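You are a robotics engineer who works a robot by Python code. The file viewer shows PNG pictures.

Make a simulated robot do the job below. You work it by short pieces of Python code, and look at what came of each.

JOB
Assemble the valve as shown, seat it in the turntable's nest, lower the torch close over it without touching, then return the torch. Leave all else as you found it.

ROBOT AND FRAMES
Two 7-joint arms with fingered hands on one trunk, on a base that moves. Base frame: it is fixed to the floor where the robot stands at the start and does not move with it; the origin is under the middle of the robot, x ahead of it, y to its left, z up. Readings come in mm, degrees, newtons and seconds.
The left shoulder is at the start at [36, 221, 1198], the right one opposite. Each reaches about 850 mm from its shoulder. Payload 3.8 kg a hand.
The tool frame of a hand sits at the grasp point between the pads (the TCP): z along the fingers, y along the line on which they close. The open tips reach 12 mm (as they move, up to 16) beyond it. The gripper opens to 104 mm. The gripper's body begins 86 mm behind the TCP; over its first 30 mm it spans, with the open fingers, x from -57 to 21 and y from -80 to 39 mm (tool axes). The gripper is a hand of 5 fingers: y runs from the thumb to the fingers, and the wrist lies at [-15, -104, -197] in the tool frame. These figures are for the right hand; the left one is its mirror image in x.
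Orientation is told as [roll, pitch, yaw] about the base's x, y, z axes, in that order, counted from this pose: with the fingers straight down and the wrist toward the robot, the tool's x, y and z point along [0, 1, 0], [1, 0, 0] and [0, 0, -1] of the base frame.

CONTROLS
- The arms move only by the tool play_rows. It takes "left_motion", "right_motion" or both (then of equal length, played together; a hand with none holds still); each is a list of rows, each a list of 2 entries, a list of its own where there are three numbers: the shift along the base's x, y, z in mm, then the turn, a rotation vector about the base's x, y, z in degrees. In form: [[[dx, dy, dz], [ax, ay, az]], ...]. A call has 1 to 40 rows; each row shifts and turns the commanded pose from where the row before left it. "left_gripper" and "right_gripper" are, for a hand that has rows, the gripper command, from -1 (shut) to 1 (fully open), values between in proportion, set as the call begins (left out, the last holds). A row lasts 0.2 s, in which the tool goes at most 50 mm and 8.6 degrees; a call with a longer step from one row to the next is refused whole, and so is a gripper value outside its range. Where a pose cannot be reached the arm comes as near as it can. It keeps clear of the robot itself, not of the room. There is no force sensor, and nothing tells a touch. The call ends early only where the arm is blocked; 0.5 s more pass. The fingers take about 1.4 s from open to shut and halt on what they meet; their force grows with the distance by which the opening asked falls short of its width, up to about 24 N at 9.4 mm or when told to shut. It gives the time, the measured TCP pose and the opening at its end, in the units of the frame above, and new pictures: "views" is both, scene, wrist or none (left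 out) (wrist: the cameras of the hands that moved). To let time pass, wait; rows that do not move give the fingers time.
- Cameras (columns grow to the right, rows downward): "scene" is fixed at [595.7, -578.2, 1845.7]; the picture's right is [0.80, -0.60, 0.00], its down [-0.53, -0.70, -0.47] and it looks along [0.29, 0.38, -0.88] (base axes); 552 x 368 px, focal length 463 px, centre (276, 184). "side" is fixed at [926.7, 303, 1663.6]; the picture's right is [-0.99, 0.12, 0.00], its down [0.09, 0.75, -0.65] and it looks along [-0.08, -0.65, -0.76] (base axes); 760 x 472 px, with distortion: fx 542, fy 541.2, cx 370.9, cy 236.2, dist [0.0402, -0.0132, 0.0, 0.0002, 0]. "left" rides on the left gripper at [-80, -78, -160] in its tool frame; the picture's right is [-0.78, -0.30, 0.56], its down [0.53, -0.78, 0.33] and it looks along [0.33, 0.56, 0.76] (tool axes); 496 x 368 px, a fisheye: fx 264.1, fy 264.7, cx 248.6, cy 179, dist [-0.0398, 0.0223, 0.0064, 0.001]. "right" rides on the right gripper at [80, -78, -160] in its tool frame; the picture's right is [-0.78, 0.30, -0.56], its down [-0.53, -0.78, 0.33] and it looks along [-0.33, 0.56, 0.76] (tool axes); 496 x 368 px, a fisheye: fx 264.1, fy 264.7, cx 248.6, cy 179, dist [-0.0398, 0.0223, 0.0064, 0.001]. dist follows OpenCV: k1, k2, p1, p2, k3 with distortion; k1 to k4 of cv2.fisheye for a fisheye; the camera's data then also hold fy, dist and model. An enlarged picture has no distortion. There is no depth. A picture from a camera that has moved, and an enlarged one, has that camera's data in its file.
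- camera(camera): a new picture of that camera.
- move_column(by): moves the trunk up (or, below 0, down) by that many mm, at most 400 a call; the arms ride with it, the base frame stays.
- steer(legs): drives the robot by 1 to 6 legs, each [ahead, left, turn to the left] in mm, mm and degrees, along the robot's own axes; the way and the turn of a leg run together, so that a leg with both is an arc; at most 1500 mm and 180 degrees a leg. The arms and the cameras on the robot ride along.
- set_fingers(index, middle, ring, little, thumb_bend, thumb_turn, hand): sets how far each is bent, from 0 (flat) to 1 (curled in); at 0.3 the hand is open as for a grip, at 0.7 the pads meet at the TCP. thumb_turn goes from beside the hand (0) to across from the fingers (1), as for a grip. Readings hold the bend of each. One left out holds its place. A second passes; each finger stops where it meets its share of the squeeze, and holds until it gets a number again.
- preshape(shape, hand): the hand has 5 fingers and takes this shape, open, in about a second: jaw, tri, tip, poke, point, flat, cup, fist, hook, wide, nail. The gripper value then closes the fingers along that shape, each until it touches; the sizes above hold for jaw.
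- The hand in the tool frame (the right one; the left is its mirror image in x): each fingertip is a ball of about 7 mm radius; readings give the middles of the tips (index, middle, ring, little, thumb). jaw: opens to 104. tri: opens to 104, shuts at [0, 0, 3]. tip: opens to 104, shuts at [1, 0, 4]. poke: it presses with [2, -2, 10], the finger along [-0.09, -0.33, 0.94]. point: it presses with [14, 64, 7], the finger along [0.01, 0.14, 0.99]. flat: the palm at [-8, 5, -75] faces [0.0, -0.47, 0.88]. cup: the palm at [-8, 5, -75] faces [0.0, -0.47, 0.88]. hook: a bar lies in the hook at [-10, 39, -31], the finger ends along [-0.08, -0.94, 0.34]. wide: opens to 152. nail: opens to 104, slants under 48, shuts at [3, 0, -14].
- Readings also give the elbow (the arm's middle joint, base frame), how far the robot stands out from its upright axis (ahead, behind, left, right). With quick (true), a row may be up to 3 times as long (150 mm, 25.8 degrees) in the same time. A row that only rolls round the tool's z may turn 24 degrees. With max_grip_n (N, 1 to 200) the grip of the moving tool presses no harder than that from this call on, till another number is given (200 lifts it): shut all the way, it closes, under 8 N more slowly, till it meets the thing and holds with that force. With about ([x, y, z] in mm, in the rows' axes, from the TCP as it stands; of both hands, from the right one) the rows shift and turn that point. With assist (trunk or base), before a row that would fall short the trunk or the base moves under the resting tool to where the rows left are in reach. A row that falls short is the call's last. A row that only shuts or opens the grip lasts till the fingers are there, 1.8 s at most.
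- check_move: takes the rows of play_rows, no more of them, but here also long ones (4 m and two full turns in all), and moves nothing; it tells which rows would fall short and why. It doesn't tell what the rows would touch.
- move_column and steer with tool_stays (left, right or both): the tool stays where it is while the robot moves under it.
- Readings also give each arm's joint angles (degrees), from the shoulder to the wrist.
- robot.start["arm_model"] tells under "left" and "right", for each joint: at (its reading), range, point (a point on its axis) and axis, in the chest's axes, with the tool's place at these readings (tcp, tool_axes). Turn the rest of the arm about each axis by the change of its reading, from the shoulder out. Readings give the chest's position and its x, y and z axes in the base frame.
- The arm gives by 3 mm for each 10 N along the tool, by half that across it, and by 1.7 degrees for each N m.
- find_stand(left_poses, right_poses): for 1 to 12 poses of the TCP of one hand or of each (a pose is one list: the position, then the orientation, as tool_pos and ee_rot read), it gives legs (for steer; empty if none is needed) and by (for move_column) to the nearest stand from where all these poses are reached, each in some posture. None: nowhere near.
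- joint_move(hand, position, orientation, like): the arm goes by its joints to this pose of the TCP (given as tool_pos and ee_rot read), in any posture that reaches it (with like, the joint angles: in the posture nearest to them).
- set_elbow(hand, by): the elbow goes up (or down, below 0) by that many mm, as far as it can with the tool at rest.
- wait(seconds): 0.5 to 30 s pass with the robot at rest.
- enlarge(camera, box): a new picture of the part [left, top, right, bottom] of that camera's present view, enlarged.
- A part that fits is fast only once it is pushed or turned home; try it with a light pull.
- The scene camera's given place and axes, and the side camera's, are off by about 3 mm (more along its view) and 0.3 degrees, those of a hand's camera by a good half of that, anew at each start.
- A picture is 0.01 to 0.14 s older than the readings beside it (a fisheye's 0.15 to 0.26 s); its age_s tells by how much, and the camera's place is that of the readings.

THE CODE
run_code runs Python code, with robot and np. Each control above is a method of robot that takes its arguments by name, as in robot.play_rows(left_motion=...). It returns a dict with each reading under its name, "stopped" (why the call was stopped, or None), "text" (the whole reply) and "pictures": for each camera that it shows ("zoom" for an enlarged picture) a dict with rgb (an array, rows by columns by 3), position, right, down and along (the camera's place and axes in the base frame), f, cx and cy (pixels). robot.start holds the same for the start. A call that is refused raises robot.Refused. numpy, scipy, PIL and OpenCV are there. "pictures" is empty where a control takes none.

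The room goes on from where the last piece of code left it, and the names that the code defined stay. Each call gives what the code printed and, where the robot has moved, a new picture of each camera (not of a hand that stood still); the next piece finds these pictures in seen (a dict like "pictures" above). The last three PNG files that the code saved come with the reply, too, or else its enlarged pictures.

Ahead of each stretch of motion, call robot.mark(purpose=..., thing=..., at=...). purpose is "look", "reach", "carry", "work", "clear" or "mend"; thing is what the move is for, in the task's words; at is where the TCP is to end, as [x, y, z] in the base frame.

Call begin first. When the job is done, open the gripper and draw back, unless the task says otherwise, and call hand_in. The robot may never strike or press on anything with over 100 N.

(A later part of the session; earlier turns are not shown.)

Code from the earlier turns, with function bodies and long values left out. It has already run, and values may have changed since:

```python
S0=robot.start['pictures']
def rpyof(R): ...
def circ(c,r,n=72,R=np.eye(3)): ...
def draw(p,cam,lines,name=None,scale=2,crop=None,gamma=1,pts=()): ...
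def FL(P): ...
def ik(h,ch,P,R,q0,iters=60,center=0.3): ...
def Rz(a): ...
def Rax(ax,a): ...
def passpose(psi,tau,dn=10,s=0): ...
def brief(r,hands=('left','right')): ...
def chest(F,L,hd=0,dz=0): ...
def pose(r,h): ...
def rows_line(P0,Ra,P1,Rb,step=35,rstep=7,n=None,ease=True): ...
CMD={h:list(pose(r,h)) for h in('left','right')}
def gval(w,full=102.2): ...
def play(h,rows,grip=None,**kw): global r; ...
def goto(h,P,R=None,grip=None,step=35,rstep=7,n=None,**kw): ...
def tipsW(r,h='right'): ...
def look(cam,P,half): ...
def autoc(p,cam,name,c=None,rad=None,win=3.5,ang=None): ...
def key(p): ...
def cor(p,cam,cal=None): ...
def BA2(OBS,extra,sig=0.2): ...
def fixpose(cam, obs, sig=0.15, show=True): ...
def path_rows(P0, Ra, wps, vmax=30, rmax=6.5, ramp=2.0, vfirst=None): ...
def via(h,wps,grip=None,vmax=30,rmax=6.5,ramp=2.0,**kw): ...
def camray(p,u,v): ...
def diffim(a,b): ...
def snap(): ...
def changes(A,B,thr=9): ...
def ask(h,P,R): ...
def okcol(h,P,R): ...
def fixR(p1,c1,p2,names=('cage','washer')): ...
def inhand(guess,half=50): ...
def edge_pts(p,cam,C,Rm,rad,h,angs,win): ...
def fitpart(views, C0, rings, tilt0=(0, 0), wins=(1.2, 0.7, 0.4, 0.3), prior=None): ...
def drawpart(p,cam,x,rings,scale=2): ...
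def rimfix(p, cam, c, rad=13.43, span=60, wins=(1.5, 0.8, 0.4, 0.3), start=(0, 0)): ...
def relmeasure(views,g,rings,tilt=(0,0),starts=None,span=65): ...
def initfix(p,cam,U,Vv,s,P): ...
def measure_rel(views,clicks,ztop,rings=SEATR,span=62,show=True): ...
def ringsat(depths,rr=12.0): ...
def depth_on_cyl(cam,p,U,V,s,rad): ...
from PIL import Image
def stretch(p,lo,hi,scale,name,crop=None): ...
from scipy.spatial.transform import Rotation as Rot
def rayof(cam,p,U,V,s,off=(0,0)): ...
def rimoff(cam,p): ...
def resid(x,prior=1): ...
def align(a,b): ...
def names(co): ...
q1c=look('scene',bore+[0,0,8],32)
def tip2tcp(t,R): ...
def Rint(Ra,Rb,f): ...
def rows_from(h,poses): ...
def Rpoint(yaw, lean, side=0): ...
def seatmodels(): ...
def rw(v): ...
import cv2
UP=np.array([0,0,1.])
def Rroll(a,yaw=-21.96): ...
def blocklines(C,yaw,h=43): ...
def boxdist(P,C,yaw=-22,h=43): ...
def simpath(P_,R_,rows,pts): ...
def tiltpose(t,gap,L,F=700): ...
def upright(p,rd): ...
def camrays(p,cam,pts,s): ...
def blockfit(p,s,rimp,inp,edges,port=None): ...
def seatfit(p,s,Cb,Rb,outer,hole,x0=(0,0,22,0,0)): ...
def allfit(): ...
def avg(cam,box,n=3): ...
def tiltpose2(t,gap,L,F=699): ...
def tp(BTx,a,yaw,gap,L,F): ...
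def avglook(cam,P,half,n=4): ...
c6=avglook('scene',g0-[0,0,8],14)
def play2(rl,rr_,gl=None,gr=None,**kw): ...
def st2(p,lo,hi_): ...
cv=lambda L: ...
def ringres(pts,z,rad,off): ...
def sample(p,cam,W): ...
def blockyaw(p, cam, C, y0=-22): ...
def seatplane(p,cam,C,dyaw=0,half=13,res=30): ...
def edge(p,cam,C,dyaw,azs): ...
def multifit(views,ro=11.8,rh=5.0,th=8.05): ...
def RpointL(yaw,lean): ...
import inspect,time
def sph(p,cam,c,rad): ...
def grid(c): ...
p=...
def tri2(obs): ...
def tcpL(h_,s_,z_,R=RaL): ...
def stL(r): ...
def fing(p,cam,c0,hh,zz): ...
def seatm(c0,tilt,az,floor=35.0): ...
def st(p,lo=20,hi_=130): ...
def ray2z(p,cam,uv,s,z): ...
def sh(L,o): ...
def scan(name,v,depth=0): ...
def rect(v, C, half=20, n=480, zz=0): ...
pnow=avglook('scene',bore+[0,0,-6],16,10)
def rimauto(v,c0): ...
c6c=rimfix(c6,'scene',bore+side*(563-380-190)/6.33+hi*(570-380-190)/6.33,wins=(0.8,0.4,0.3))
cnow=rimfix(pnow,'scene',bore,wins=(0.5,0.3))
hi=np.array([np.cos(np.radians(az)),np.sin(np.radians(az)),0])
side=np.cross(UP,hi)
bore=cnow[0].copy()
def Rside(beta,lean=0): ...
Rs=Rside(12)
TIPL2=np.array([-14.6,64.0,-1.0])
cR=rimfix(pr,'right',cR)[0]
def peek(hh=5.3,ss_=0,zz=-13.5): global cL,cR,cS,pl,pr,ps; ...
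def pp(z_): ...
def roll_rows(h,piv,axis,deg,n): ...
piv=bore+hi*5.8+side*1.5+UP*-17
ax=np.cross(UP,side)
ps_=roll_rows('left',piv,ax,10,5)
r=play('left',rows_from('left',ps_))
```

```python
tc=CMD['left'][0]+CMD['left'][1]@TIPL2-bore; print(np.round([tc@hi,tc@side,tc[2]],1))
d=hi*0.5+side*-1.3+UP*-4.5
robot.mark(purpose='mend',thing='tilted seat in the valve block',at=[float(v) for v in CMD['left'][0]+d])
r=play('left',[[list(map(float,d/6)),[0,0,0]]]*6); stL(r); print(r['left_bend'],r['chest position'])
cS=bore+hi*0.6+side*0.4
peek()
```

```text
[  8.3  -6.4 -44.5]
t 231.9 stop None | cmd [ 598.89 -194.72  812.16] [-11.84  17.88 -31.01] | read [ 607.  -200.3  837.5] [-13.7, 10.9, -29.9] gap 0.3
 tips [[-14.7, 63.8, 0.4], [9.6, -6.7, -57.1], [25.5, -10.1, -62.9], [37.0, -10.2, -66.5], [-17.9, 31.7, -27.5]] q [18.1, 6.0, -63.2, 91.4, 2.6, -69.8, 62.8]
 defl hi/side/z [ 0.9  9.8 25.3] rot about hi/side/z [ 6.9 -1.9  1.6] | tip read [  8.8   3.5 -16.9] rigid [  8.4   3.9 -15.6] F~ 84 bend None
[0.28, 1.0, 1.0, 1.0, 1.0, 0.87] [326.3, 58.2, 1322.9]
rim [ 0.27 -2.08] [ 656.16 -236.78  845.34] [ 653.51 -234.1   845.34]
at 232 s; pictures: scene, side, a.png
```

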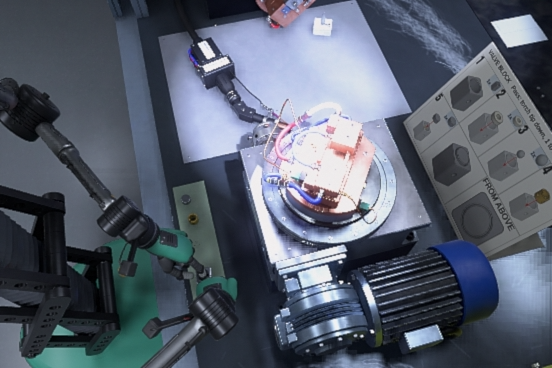

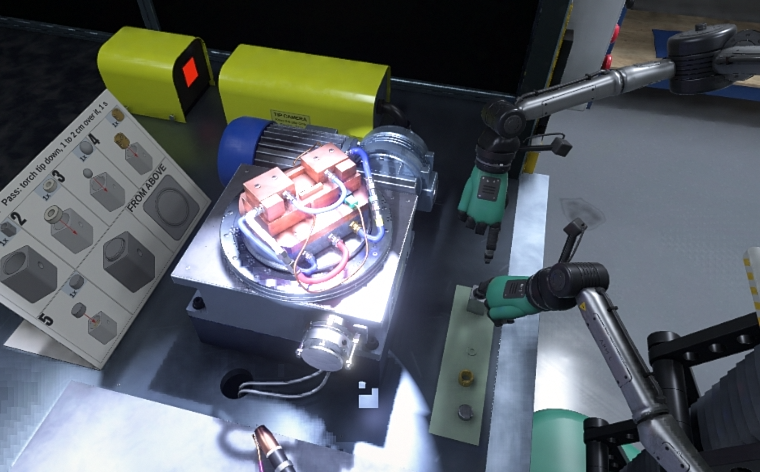

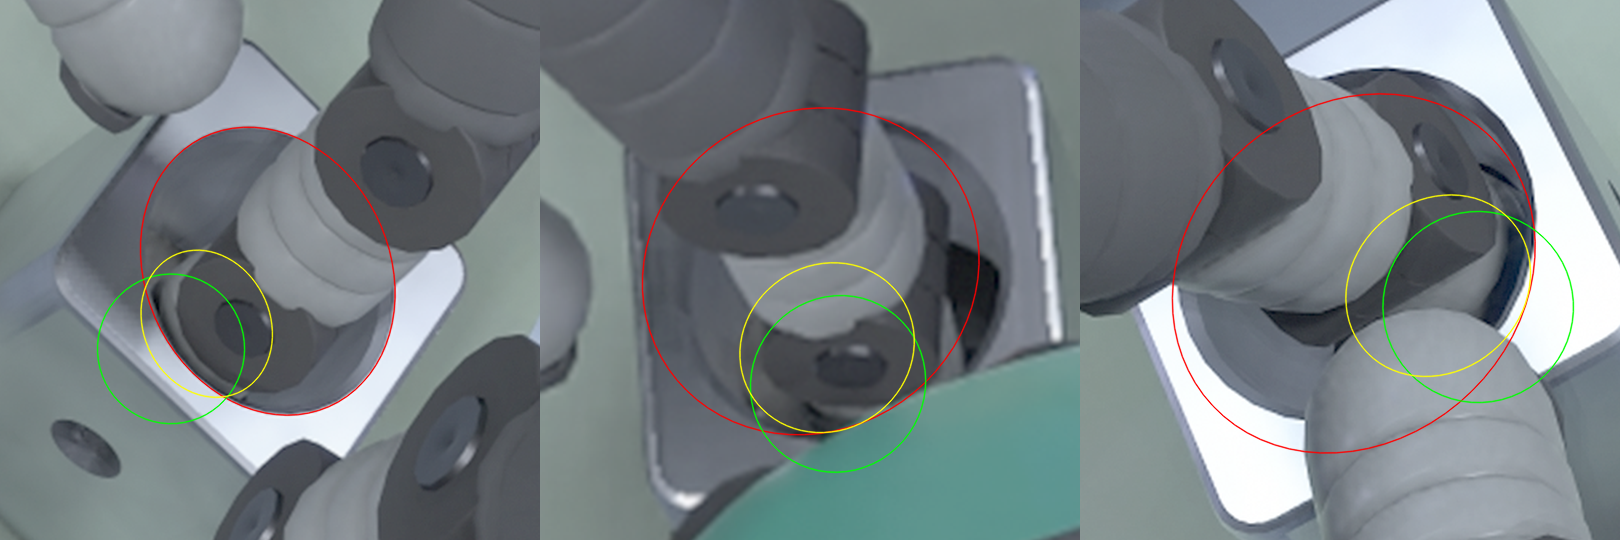

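```python
P0,R0_=CMD['left']; t0=P0+R0_@TIPL2
t1=t0+(hi*-0.6+side*2.6+UP*6.0)
poses=[(t0+(t1-t0)*k/3-R0_@TIPL2,R0_) for k in(1,2,3)]
axb=np.cross(-UP,hi)
for k in range(1,7):
    R=Rot.from_rotvec(np.radians(9*k/6)*axb).as_matrix()@R0_; t=t1+hi*(0.2*k/6)
    poses.append((t-R@TIPL2,R))
print(rpyof(poses[-1][1]))
rows=rows_from('left',poses); print(robot.check_move(left_motion=rows)['text'][:60])
robot.mark(purpose='mend',thing='tilted seat in the valve block',at=[float(v) for v in poses[-1][0]])
r=play('left',rows); stL(r); print(r['left_bend'],r['chest position'])
cL=bore+hi*0.6+side*0.4
peek()
```

```text
[-21.27  17.38 -33.87]
every row is in reach
left fingertips at the last pose, as n
t 234.1 stop None | cmd [ 602.47 -193.65  815.47] [-21.27  17.38 -33.87] | read [ 610.9 -195.3  836.9] [-22.5, 11.9, -32.5] gap 0.3
 tips [[-15.3, 62.0, 0.3], [9.6, -6.7, -57.1], [25.5, -10.1, -62.9], [37.0, -10.2, -66.5], [-17.9, 31.7, -27.5]] q [16.4, 10.1, -59.8, 93.1, 10.6, -61.4, 59.9]
 defl hi/side/z [-2.7  8.2 21.4] rot about hi/side/z [ 5.4 -1.6  1.7] | tip read [  5.2   2.3 -15.8] rigid [  4.2   4.5 -15.3] F~ 71 bend None
[0.29, 1.0, 1.0, 1.0, 1.0, 0.87] [326.6, 55.9, 1321.1]
rim [1.22 0.64] [ 656.   -236.36  845.34] [ 654.39 -235.19  845.34]
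at 234 s; pictures: scene, left, side, a.png
```

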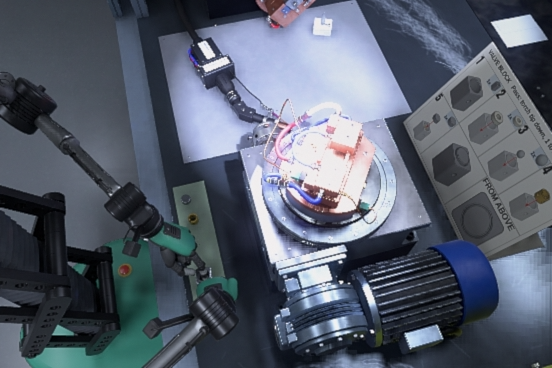

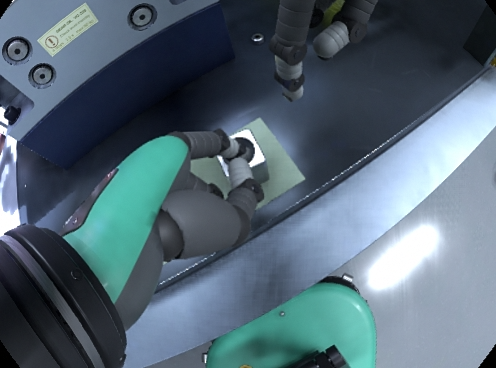

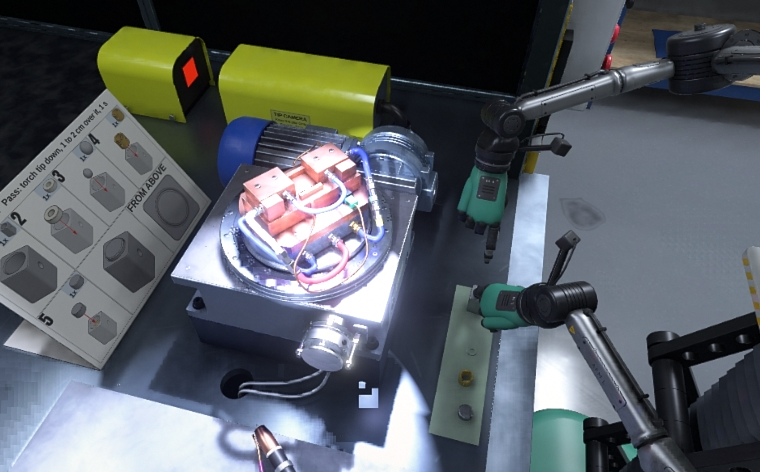

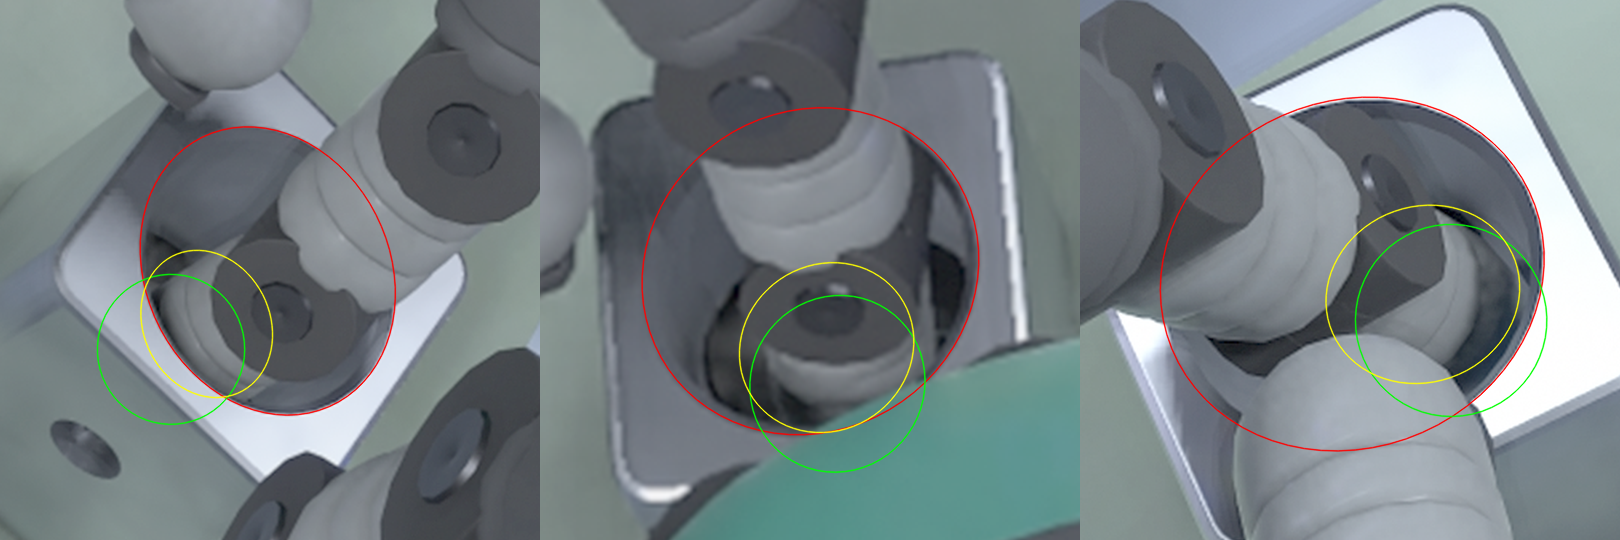

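```python
pl=avglook('left',bore+[0,0,-4],15,8); pr=avglook('right',bore+[0,0,-4],15,8); ps=avglook('scene',bore+[0,0,-4],15,10)
def st2(p,lo,hi_):
    q=dict(p); q['rgb']=(np.clip((p['rgb'].astype(float)-lo)/(hi_-lo),0,1)**0.6*255).astype(np.uint8); return q
cL=rimfix(pl,'left',cL)[0]; cR=rimfix(pr,'right',cR)[0]
draw(st2(pl,5,110),'left',[circ(cL,13.45)],'a.png',scale=3,crop=(350,350,1250,1200))
draw(st2(pr,5,110),'right',[circ(cR,13.45)],'b.png',scale=3,crop=(450,350,1250,1200))
draw(st2(ps,5,110),'scene',[circ(cS,13.45)],'c.png',scale=3.5,crop=(550,200,1400,1100))
```

```text
at 234 s; pictures: a.png, b.png, c.png
```

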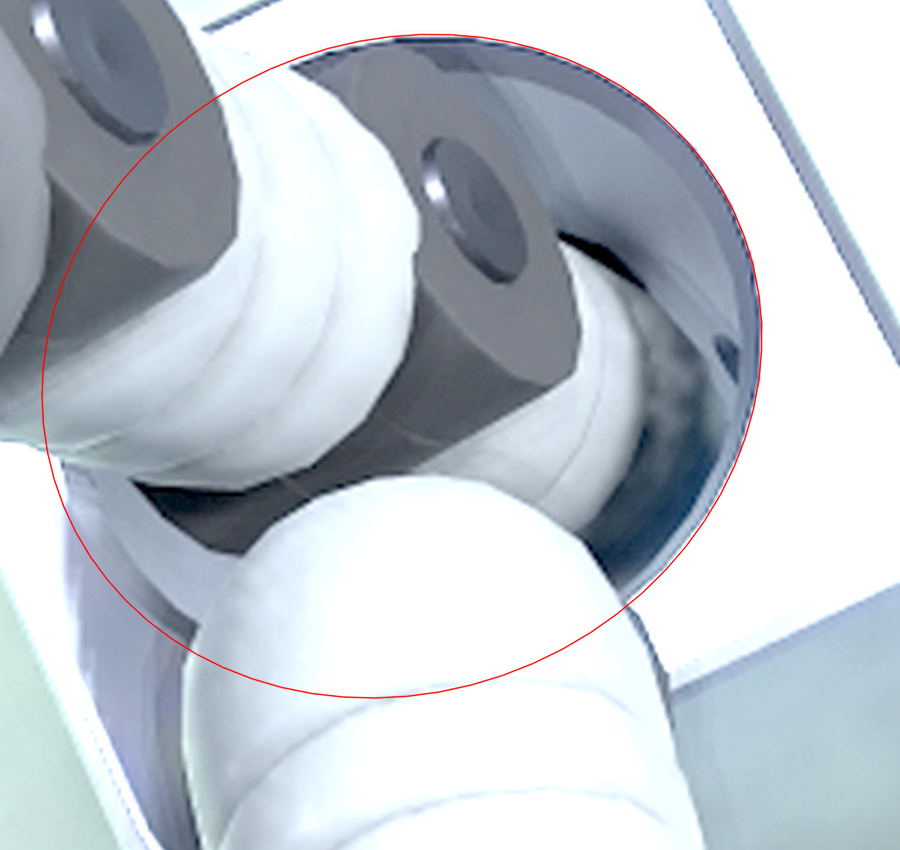

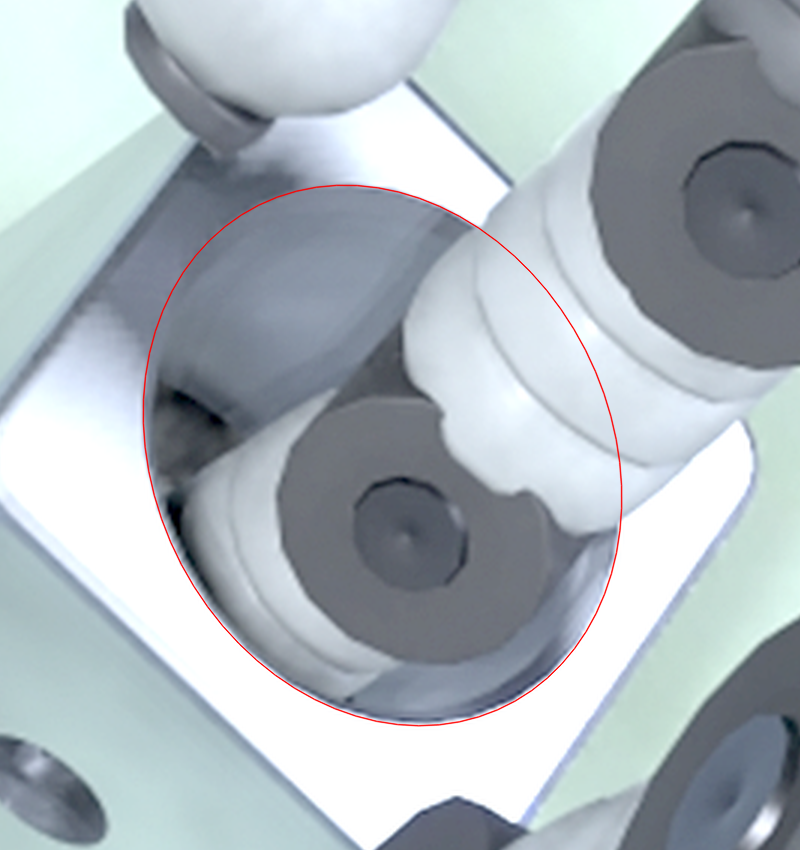

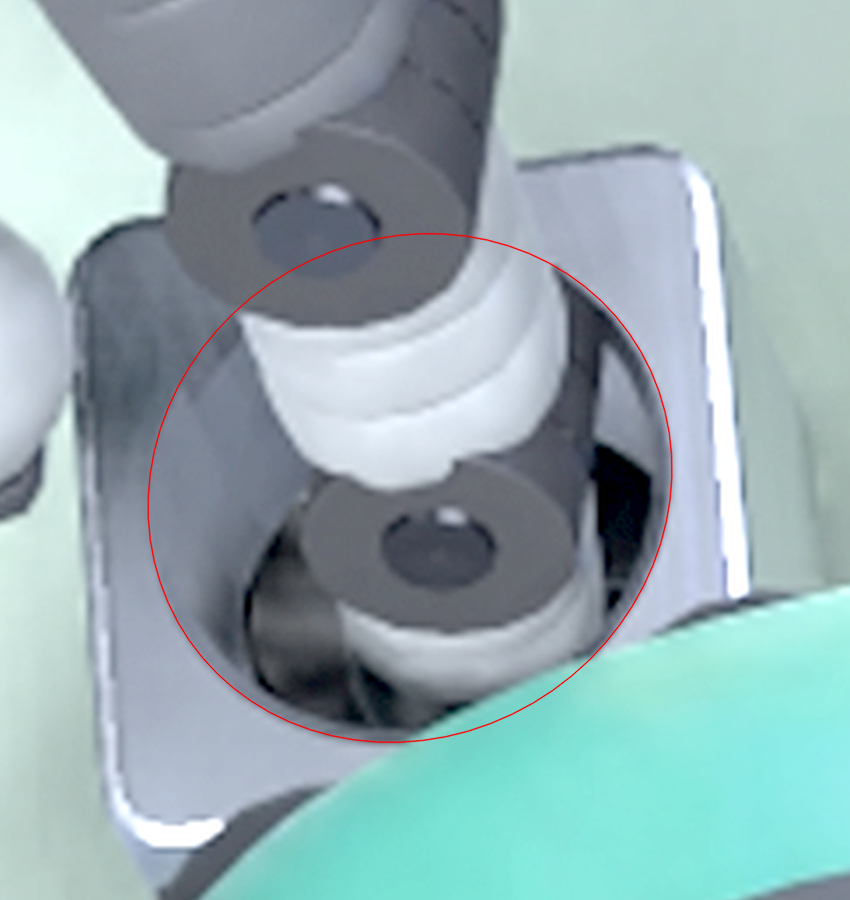

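```python
print(r['text'])
print(S0.keys() if isinstance(S0,dict) else type(S0))
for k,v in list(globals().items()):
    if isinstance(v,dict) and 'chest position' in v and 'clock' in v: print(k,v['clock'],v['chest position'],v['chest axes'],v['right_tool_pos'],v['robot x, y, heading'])
```

```text
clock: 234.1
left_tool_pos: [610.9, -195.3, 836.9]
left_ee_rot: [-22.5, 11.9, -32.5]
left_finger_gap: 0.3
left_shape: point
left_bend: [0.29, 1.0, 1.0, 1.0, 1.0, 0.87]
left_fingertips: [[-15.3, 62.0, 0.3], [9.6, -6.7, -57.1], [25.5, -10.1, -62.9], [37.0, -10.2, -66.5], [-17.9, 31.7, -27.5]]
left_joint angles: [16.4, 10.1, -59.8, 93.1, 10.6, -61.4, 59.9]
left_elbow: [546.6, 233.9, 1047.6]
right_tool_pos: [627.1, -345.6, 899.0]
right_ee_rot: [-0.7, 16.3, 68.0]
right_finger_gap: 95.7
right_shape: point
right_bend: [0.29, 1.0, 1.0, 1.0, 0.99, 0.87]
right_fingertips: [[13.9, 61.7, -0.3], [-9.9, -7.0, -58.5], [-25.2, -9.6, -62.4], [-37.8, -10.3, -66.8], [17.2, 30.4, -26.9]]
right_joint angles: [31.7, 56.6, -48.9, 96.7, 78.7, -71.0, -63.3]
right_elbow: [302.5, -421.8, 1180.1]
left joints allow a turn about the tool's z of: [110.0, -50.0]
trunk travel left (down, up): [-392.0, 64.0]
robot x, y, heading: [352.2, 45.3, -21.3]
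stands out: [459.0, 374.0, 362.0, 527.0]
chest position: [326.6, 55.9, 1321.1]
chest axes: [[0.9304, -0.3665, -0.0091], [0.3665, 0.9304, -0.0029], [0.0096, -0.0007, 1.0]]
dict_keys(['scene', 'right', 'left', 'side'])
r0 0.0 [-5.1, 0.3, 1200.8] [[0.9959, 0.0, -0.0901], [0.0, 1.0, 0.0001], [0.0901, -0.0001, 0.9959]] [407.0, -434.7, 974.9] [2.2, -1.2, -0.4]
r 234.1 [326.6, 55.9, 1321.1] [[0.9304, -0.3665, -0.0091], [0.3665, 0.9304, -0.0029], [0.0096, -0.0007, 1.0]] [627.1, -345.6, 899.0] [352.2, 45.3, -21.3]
at 234 s; pictures: none, as the robot has not moved
```

```python
d=hi*0.4+side*-1.1+UP*-4.6
robot.mark(purpose='mend',thing='tilted seat in the valve block',at=[float(v) for v in CMD['left'][0]+d])
r=play('left',[[list(map(float,d/6)),[0,0,0]]]*6); stL(r); print(r['left_bend'],r['chest position'],r['chest axes'],r['right_tool_pos'])
pl0,pr0,ps0=pl,pr,ps
pl=avglook('left',bore+[0,0,-4],15,5); pr=avglook('right',bore+[0,0,-4],15,5); ps=avglook('scene',bore+[0,0,-4],15,6)
draw(st2(pl,5,110),'left',[],'a.png',scale=3,crop=(350,350,1250,1200))
draw(st2(pr,5,110),'right',[],'b.png',scale=3,crop=(450,350,1250,1200))
draw(st2(ps,5,110),'scene',[circ(cS,13.45)],'c.png',scale=3.5,crop=(550,200,1400,1100))
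```

```text
t 235.8 stop None | cmd [ 601.32 -193.46  810.87] [-21.27  17.38 -33.87] | read [ 609.5 -196.3  834.4] [-22.8, 10.7, -32.4] gap 0.3
 tips [[-14.3, 63.0, 0.2], [9.6, -6.7, -57.1], [25.5, -10.1, -62.9], [37.0, -10.2, -66.5], [-17.9, 31.7, -27.5]] q [15.8, 10.3, -60.0, 93.2, 9.4, -60.0, 60.3]
 defl hi/side/z [-1.5  8.5 23.5] rot about hi/side/z [ 6.6 -1.9  1.8] | tip read [  5.7   2.7 -17.4] rigid [  5.6   3.9 -16.4] F~ 78 bend None
[0.28, 1.0, 1.0, 1.0, 1.0, 0.87] [325.2, 58.9, 1323.0] [[0.9304, -0.3664, -0.008], [0.3664, 0.9305, -0.0034], [0.0087, 0.0002, 1.0]] [625.1, -345.6, 899.8]
at 236 s; pictures: scene, side, a.png, b.png, c.png
```

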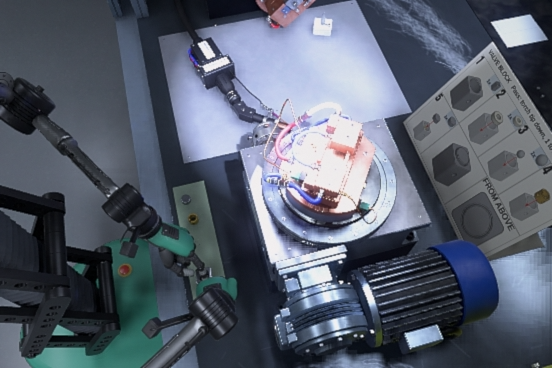

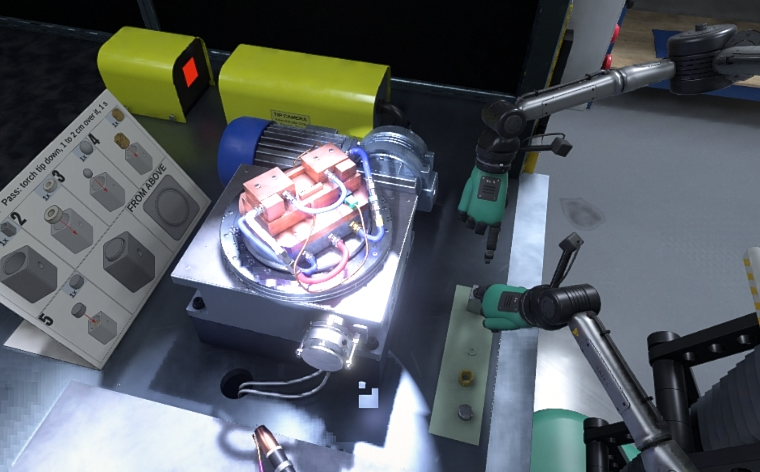

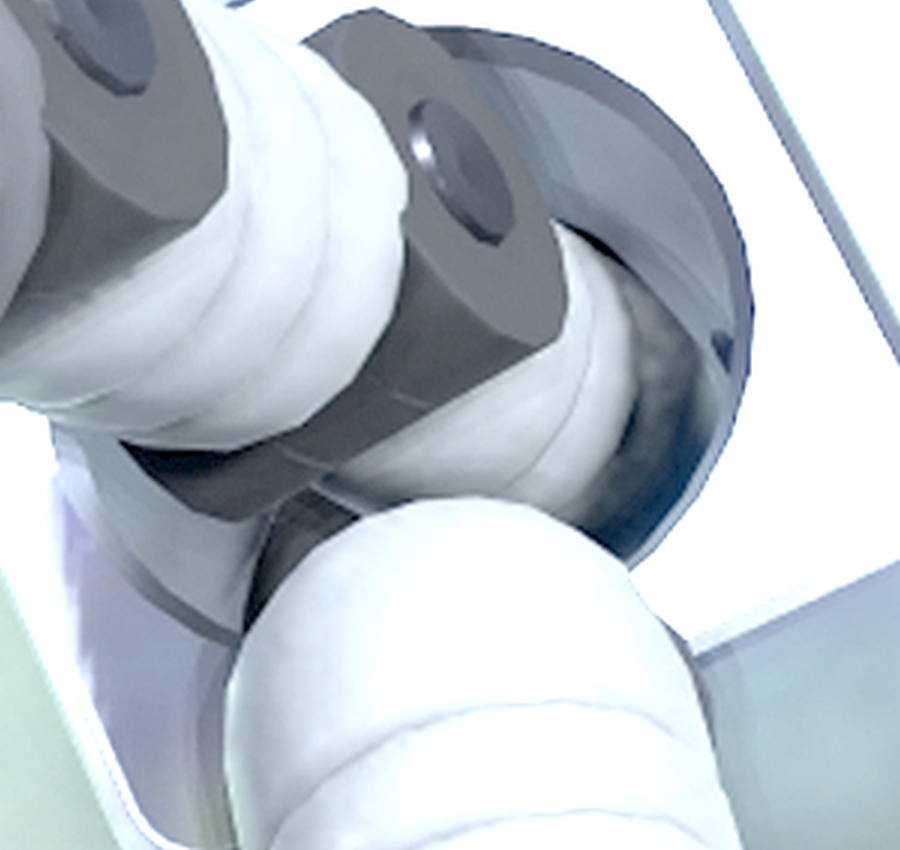

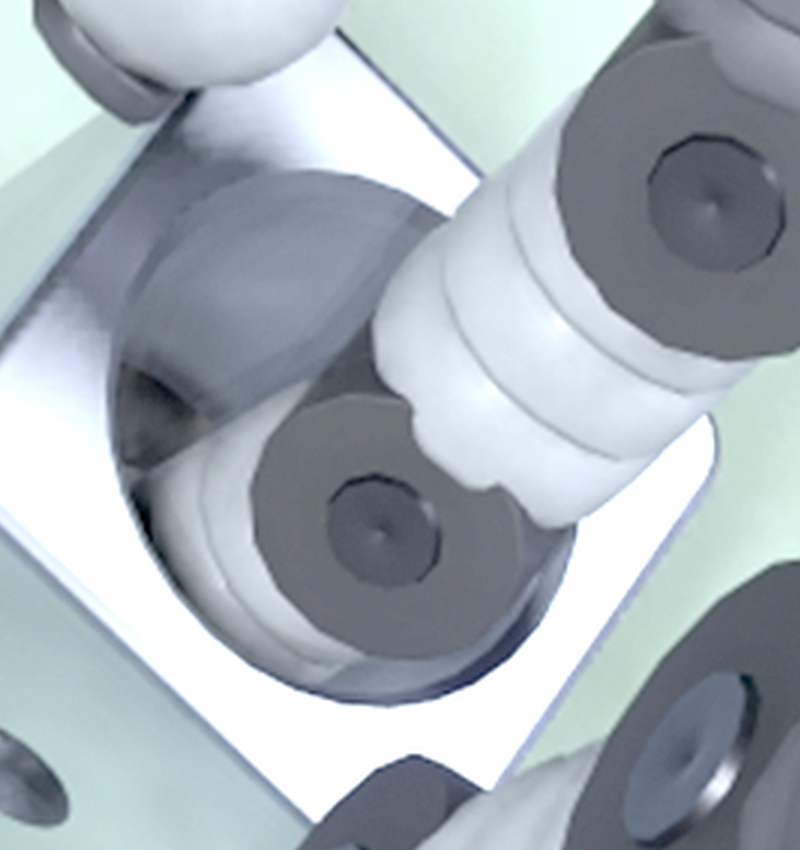

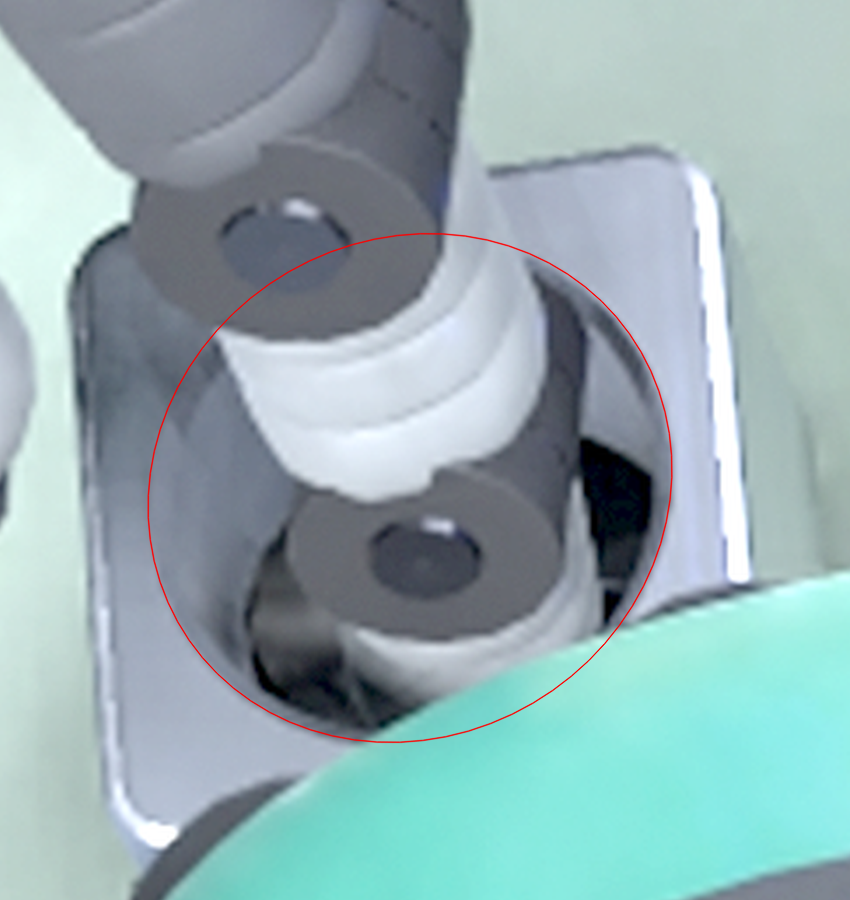

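```python
pl0,pr0,ps0=pl,pr,ps
r=robot.wait(seconds=5); stL(r)
pl=avglook('left',bore+[0,0,-4],15,5); pr=avglook('right',bore+[0,0,-4],15,5); ps=avglook('scene',bore+[0,0,-4],15,6)
def shift(a,b,box):
    A=cv2.cvtColor(a['rgb'],cv2.COLOR_RGB2GRAY).astype(np.float32); B=cv2.cvtColor(b['rgb'],cv2.COLOR_RGB2GRAY).astype(np.float32)
    x0,y0,x1,y1=box; T_=A[y0:y1,x0:x1]; m=cv2.matchTemplate(B[max(y0-12,0):y1+12,max(x0-12,0):x1+12],T_,cv2.TM_CCOEFF_NORMED)
    j,i=np.unravel_index(m.argmax(),m.shape)
    def sub(a,b,c): return 0.5*(a-c)/(a-2*b+c)
    return np.round([i-12+sub(m[j,i-1],m[j,i],m[j,i+1]),j-12+sub(m[j-1,i],m[j,i],m[j+1,i])],2)
print('scene hinge',shift(ps0,ps,(255,195,305,235)),'block',shift(ps0,ps,(320,90,375,140)))
print('right hinge',shift(pr0,pr,(245,260,315,325)),'block',shift(pr0,pr,(120,200,200,320)))
print('left hinge',shift(pl0,pl,(245,140,300,210)),'block',shift(pl0,pl,(330,130,390,200)))
draw(st2(ps,5,110),'scene',[circ(cS,13.45)],'c.png',scale=3.5,crop=(550,200,1400,1100))
```

```text
defl hi/side/z [-1.6 10.  25.3] rot about hi/side/z [ 6.6 -1.9  1.8] | tip read [  5.6   4.1 -15.6] rigid [  5.5   5.4 -14.6] F~ 84 bend None
scene hinge [2.32 0.12] block [-0.09  0.41]
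right hinge [-4.13 -3.19] block [6.98 5.77]
Traceback (most recent call last):
  File "code172", line 12, in <module>
    print('left hinge',shift(pl0,pl,(245,140,300,210)),'block',shift(pl0,pl,(330,130,390,200)))
                       ~~~~~^^^^^^^^^^^^^^^^^^^^^^^^^^
  File "code172", line 9, in shift
    return np.round([i-12+sub(m[j,i-1],m[j,i],m[j,i+1]),j-12+sub(m[j-1,i],m[j,i],m[j+1,i])],2)
                                                                                 ~^^^^^^^
IndexError: index 25 is out of bounds for axis 0 with size 25
at 241 s; pictures: scene, side, 1128_zoom.png, 1129_zoom.png, 1130_zoom.png
```

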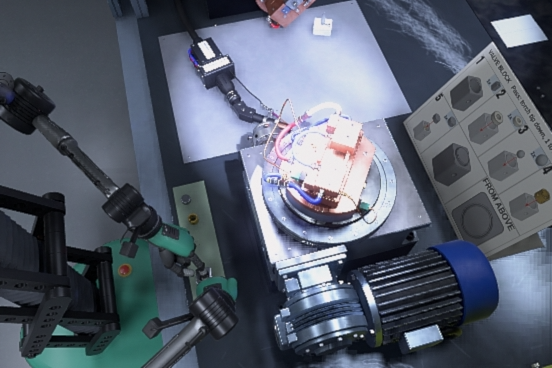

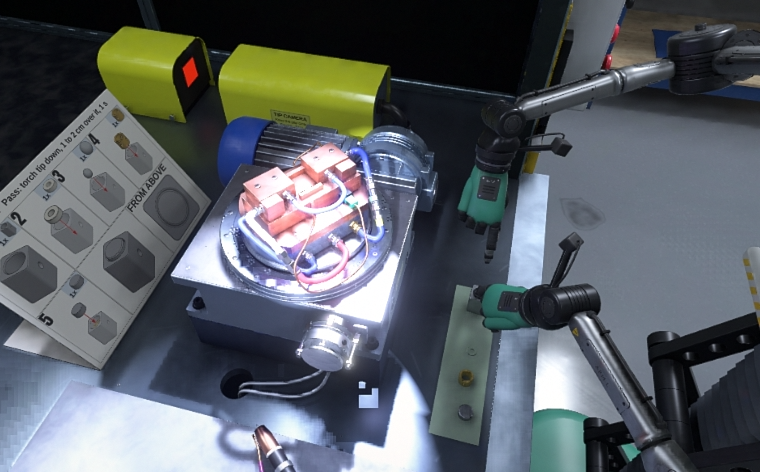

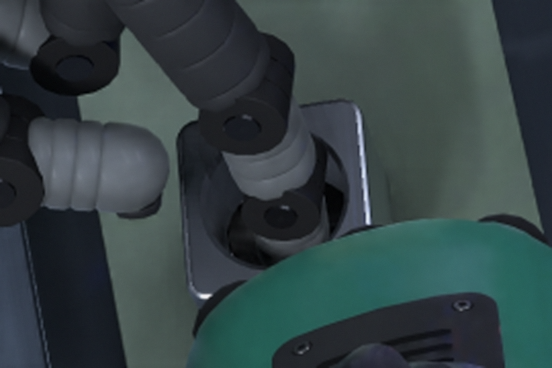

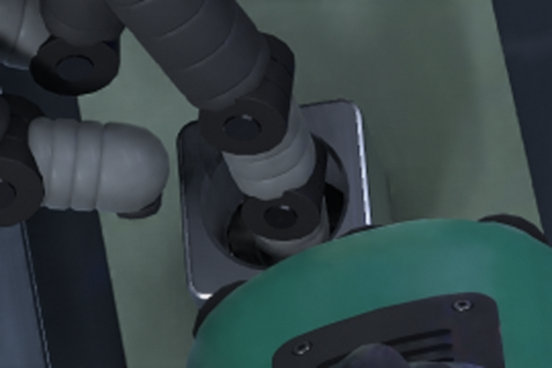

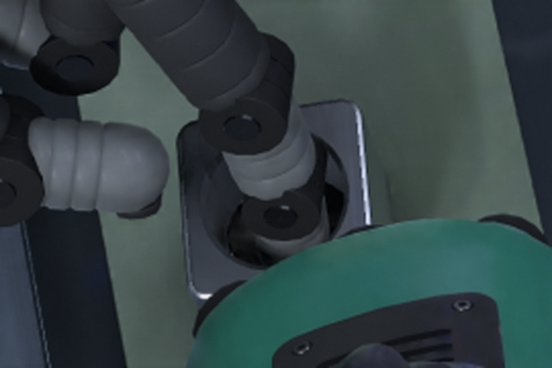

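```python
P0,R0_=CMD['left']; tc=P0+R0_@TIPL2-bore; a0=np.array([tc@hi,tc@side,tc[2]]); print(a0)
a1=np.array([4.4,3.0,-13.5])
pts=[a0+(a1-a0)*f for f in(0.15,0.4,0.65,0.85,1.0)]+[(3.0,3.0,-9),(0.5,3.0,0),(-4,3,11),(-9,3,21),(-12,3,26)]
robot.mark(purpose='mend',thing='tilted seat in the valve block',at=[float(v) for v in tcpL(*pts[-1],R0_)])
r=play('left',rows_from('left',[(tcpL(*a,R0_),R0_) for a in pts])); stL(r)
pn2=avglook('scene',bore+[0,0,-6],16,10)
c2=rimauto(pn2,bore); print(c2)
A_=rect(pnow,cnow[0]+hi*4,13,780); B_=rect(pn2,c2[0]+hi*4,13,780)
im=np.hstack([A_,B_]).copy()
for y in range(0,780,60): cv2.line(im,(740,y),(820,y),(255,0,0),1); cv2.putText(im,str(y),(760,y-2),0,0.4,(255,255,0),1)
Image.fromarray(im).save('a.png')
```

```text
[  8.81  -6.23 -47.64]
t 243.2 stop None | cmd [ 619.55 -179.83  884.52] [-21.27  17.38 -33.87] | read [ 620.6 -180.1  885.3] [-21.1, 17.4, -33.7] gap 0.3
 tips [[-14.3, 63.0, 0.2], [9.6, -6.7, -57.1], [25.5, -10.1, -62.9], [37.0, -10.2, -66.5], [-17.9, 31.7, -27.5]] q [19.4, 11.7, -56.2, 100.7, 19.1, -74.1, 56.4]
 defl hi/side/z [-0.3  1.   0.8] rot about hi/side/z [-0.   0.2  0.1] | tip read [-12.4   2.8  25.9] rigid [-12.5   4.1  26.7] F~ 3 bend None
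(array([ 653.65, -235.05,  845.34]), np.float64(0.01134020284296782))
at 243 s; pictures: scene, right, left, side, a.png
```

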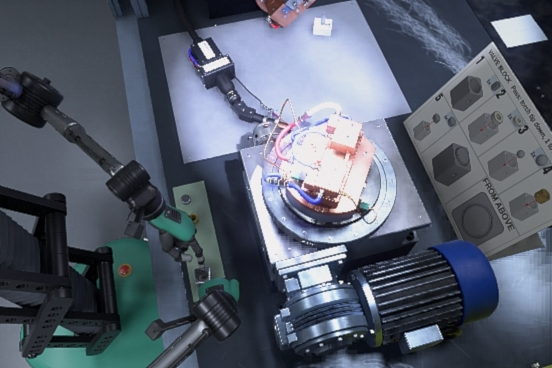

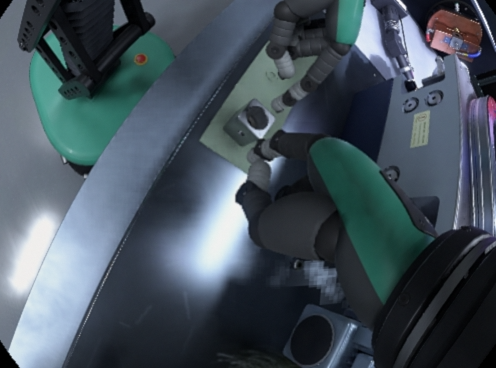

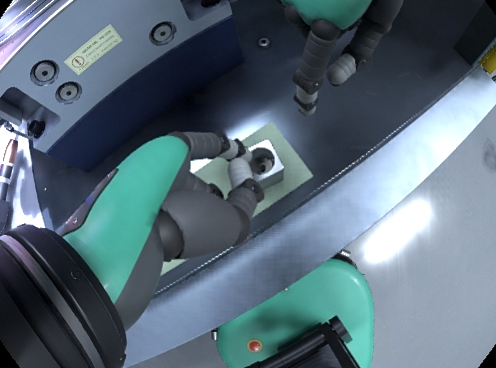

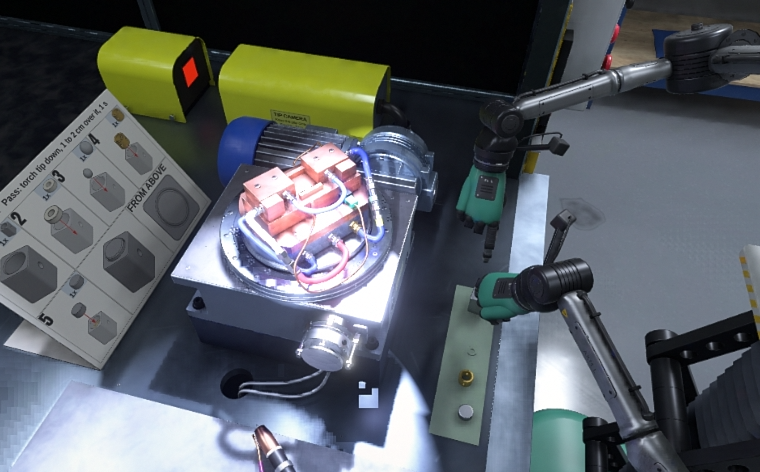

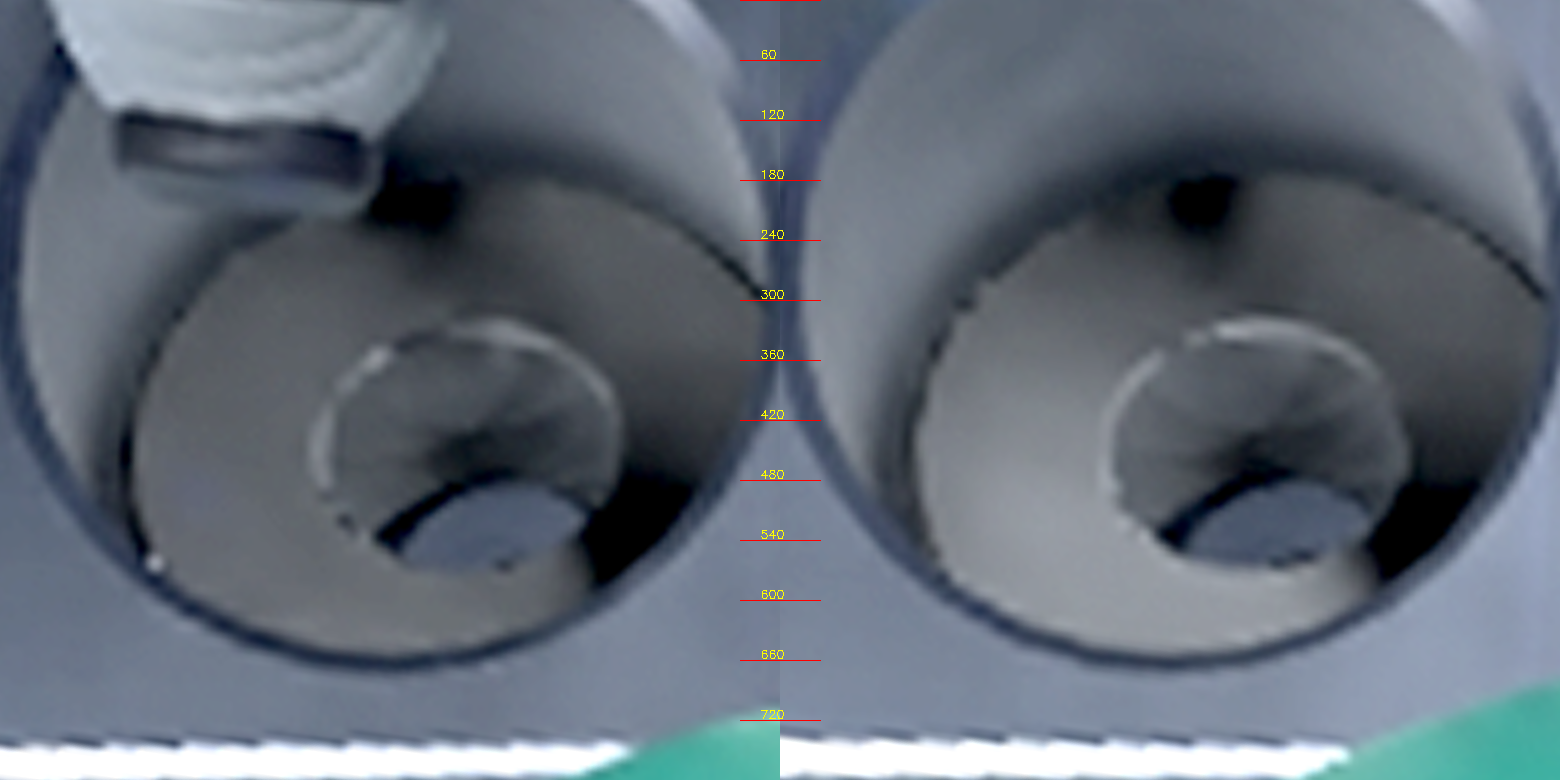

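```python
bore=c2[0].copy(); cS=bore.copy()
cp=rimauto(p,np.array([653.5,-237.3,845.34])); cq=rimauto(q1c,bore+hi*4); print(cp,cq)
ims=[rect(q1c,cq[0]+hi*4,13,520),rect(c6,c6c[0]+hi*4,13,520),rect(p,cp[0]+hi*4,13,520),rect(pnow,cnow[0]+hi*4,13,520),rect(pn2,c2[0]+hi*4,13,520),np.zeros((520,520,3),np.uint8)]
for a in ims:
    for y in (320,340,360,380): cv2.line(a,(190,y),(230,y),(255,0,0),1); cv2.line(a,(410,y),(450,y),(255,0,0),1)
Image.fromarray(np.vstack([np.hstack(ims[:3]),np.hstack(ims[3:])])).save('a.png')
```

```text
(array([ 653.6 , -237.36,  845.34]), np.float64(0.01282125496222695)) (array([ 652.02, -238.31,  845.34]), np.float64(0.011998400300302827))
at 243 s; pictures: a.png
```

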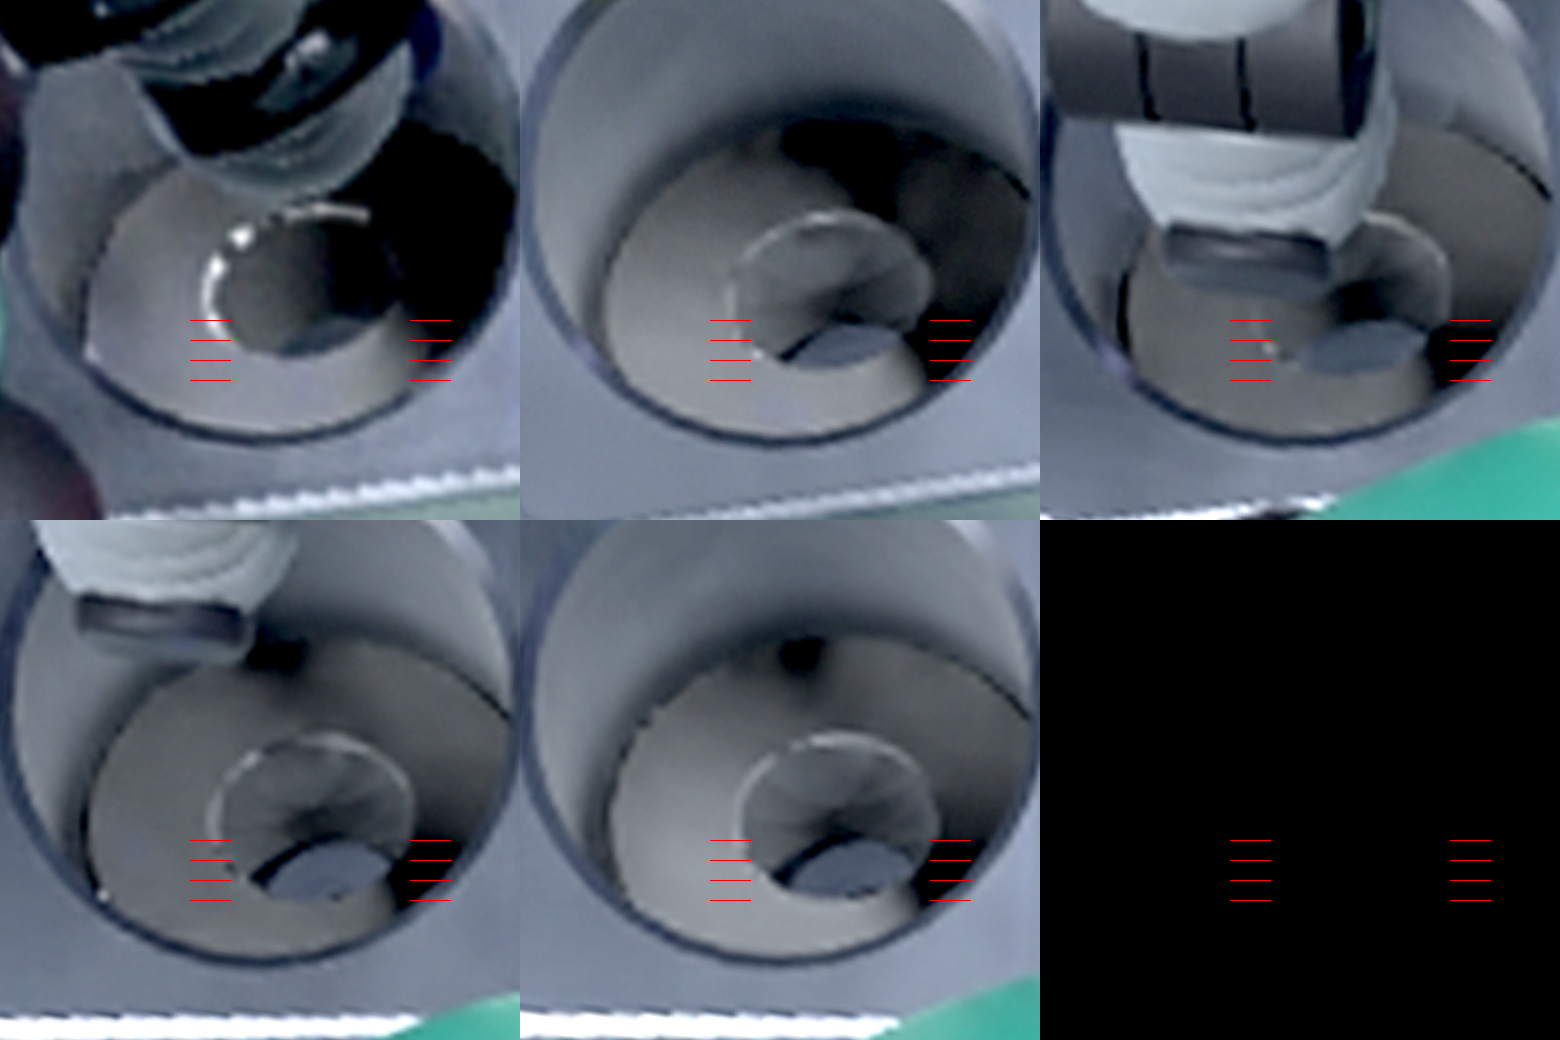

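```python
class Wedge:
    def __init__(s,k=1000.,mu=0.5,N=4,th=27.2):
        s.k,s.mu=k,mu; a=np.arange(N)*2*np.pi/N
        s.n=np.vstack([np.c_[-np.cos(a),-np.sin(a),0*a],[0,0,1]]); s.d=np.r_[[-12.5]*N,0.]
        s.n=np.repeat(s.n,2,0); s.d=np.repeat(s.d,2); s.sg=np.tile([1.,-1.],N+1)
        t=np.radians(th); s.a=np.array([-np.sin(t),0,np.cos(t)]); s.c=np.array([0,0,12*np.sin(t)+4*np.cos(t)]); s.u=np.zeros((len(s.d),3))
    def copy(s):
        import copy; return copy.deepcopy(s)
    def run(s,F,xy,steps=1500,nest=False):
        k,mu,n=s.k,s.mu,s.n; kt=2*k; al=1/(9*k); F=np.array(F,float); vel=np.zeros(6)
        for i in range(steps):
            a=s.a; na=n@a; t=n-na[:,None]*a; t/=np.linalg.norm(t,axis=1)[:,None]+1e-9
            rr=-12*t+4*s.sg[:,None]*a; pen=s.d-((s.c+rr)*n).sum(1); Nn=k*np.maximum(pen,0)
            f=-kt*s.u; fm=np.linalg.norm(f,axis=1); sc=np.minimum(1,mu*Nn/(fm+1e-12)); s.u*=sc[:,None]; f=f*sc[:,None]+Nn[:,None]*n
            if nest: rp=8.9*a
            else:
                top=4*a; rp=np.array([xy[0],xy[1],top[2]-(a[0]*(xy[0]-top[0])+a[1]*(xy[1]-top[1]))/a[2]])
            Fi=F*min(1,(i+1)/(0.3*steps))
            Ft=f.sum(0)+Fi; M=(rr[:,[1,2,0]]*f[:,[2,0,1]]-rr[:,[2,0,1]]*f[:,[1,2,0]]).sum(0)+np.array([rp[1]*Fi[2]-rp[2]*Fi[1],rp[2]*Fi[0]-rp[0]*Fi[2],rp[0]*Fi[1]-rp[1]*Fi[0]])
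            dc=al*Ft; dw=al*M/120.
            s.c=s.c+dc; a=a+np.array([dw[1]*a[2]-dw[2]*a[1],dw[2]*a[0]-dw[0]*a[2],dw[0]*a[1]-dw[1]*a[0]]); s.a=a/np.linalg.norm(a)
            dv=dc+np.c_[dw[1]*rr[:,2]-dw[2]*rr[:,1],dw[2]*rr[:,0]-dw[0]*rr[:,2],dw[0]*rr[:,1]-dw[1]*rr[:,0]]; dv-=(dv*n).sum(1)[:,None]*n; s.u+=dv
            if -s.a[0]<0.15: break
        s.Nn=Nn; return s
    def st(s):
        t=np.degrees(np.arcsin(-s.a[0])); ph=np.degrees(np.arcsin(s.a[1])); gap=s.c[2]-4*s.a[2]-12*np.sqrt(1-s.a[2]**2)
        return f'{t:.1f}/{ph:+.1f} gap {gap:+.2f} N {s.Nn[:-2].max():.0f}'
t_=time.time()
for mu,k in ((0.3,1000),(0.5,700),(0.8,300)):
    w=Wedge(k,mu); out=[]
    w.run((10,0,-50),(3.5,0),2000); w.run((0,0,-1),(0,0),300); out.append(w.st())
    w.run((25,0,-75),(8.2,0),3000); w.run((0,0,-1),(0,0),300); out.append(w.st())
    print(mu,k,out,round(time.time()-t_,1))
```

```text
0.3 1000 ['25.7/+0.0 gap -0.03 N 52', '9.8/+0.0 gap +0.00 N 6'] 1.4
0.5 700 ['26.1/+0.0 gap -0.03 N 30', '23.4/+0.0 gap -0.06 N 83'] 2.7
0.8 300 ['26.5/+0.0 gap -0.02 N 10', '8.6/+0.0 gap -0.01 N 18'] 3.8
at 243 s; pictures: none, as the robot has not moved
```

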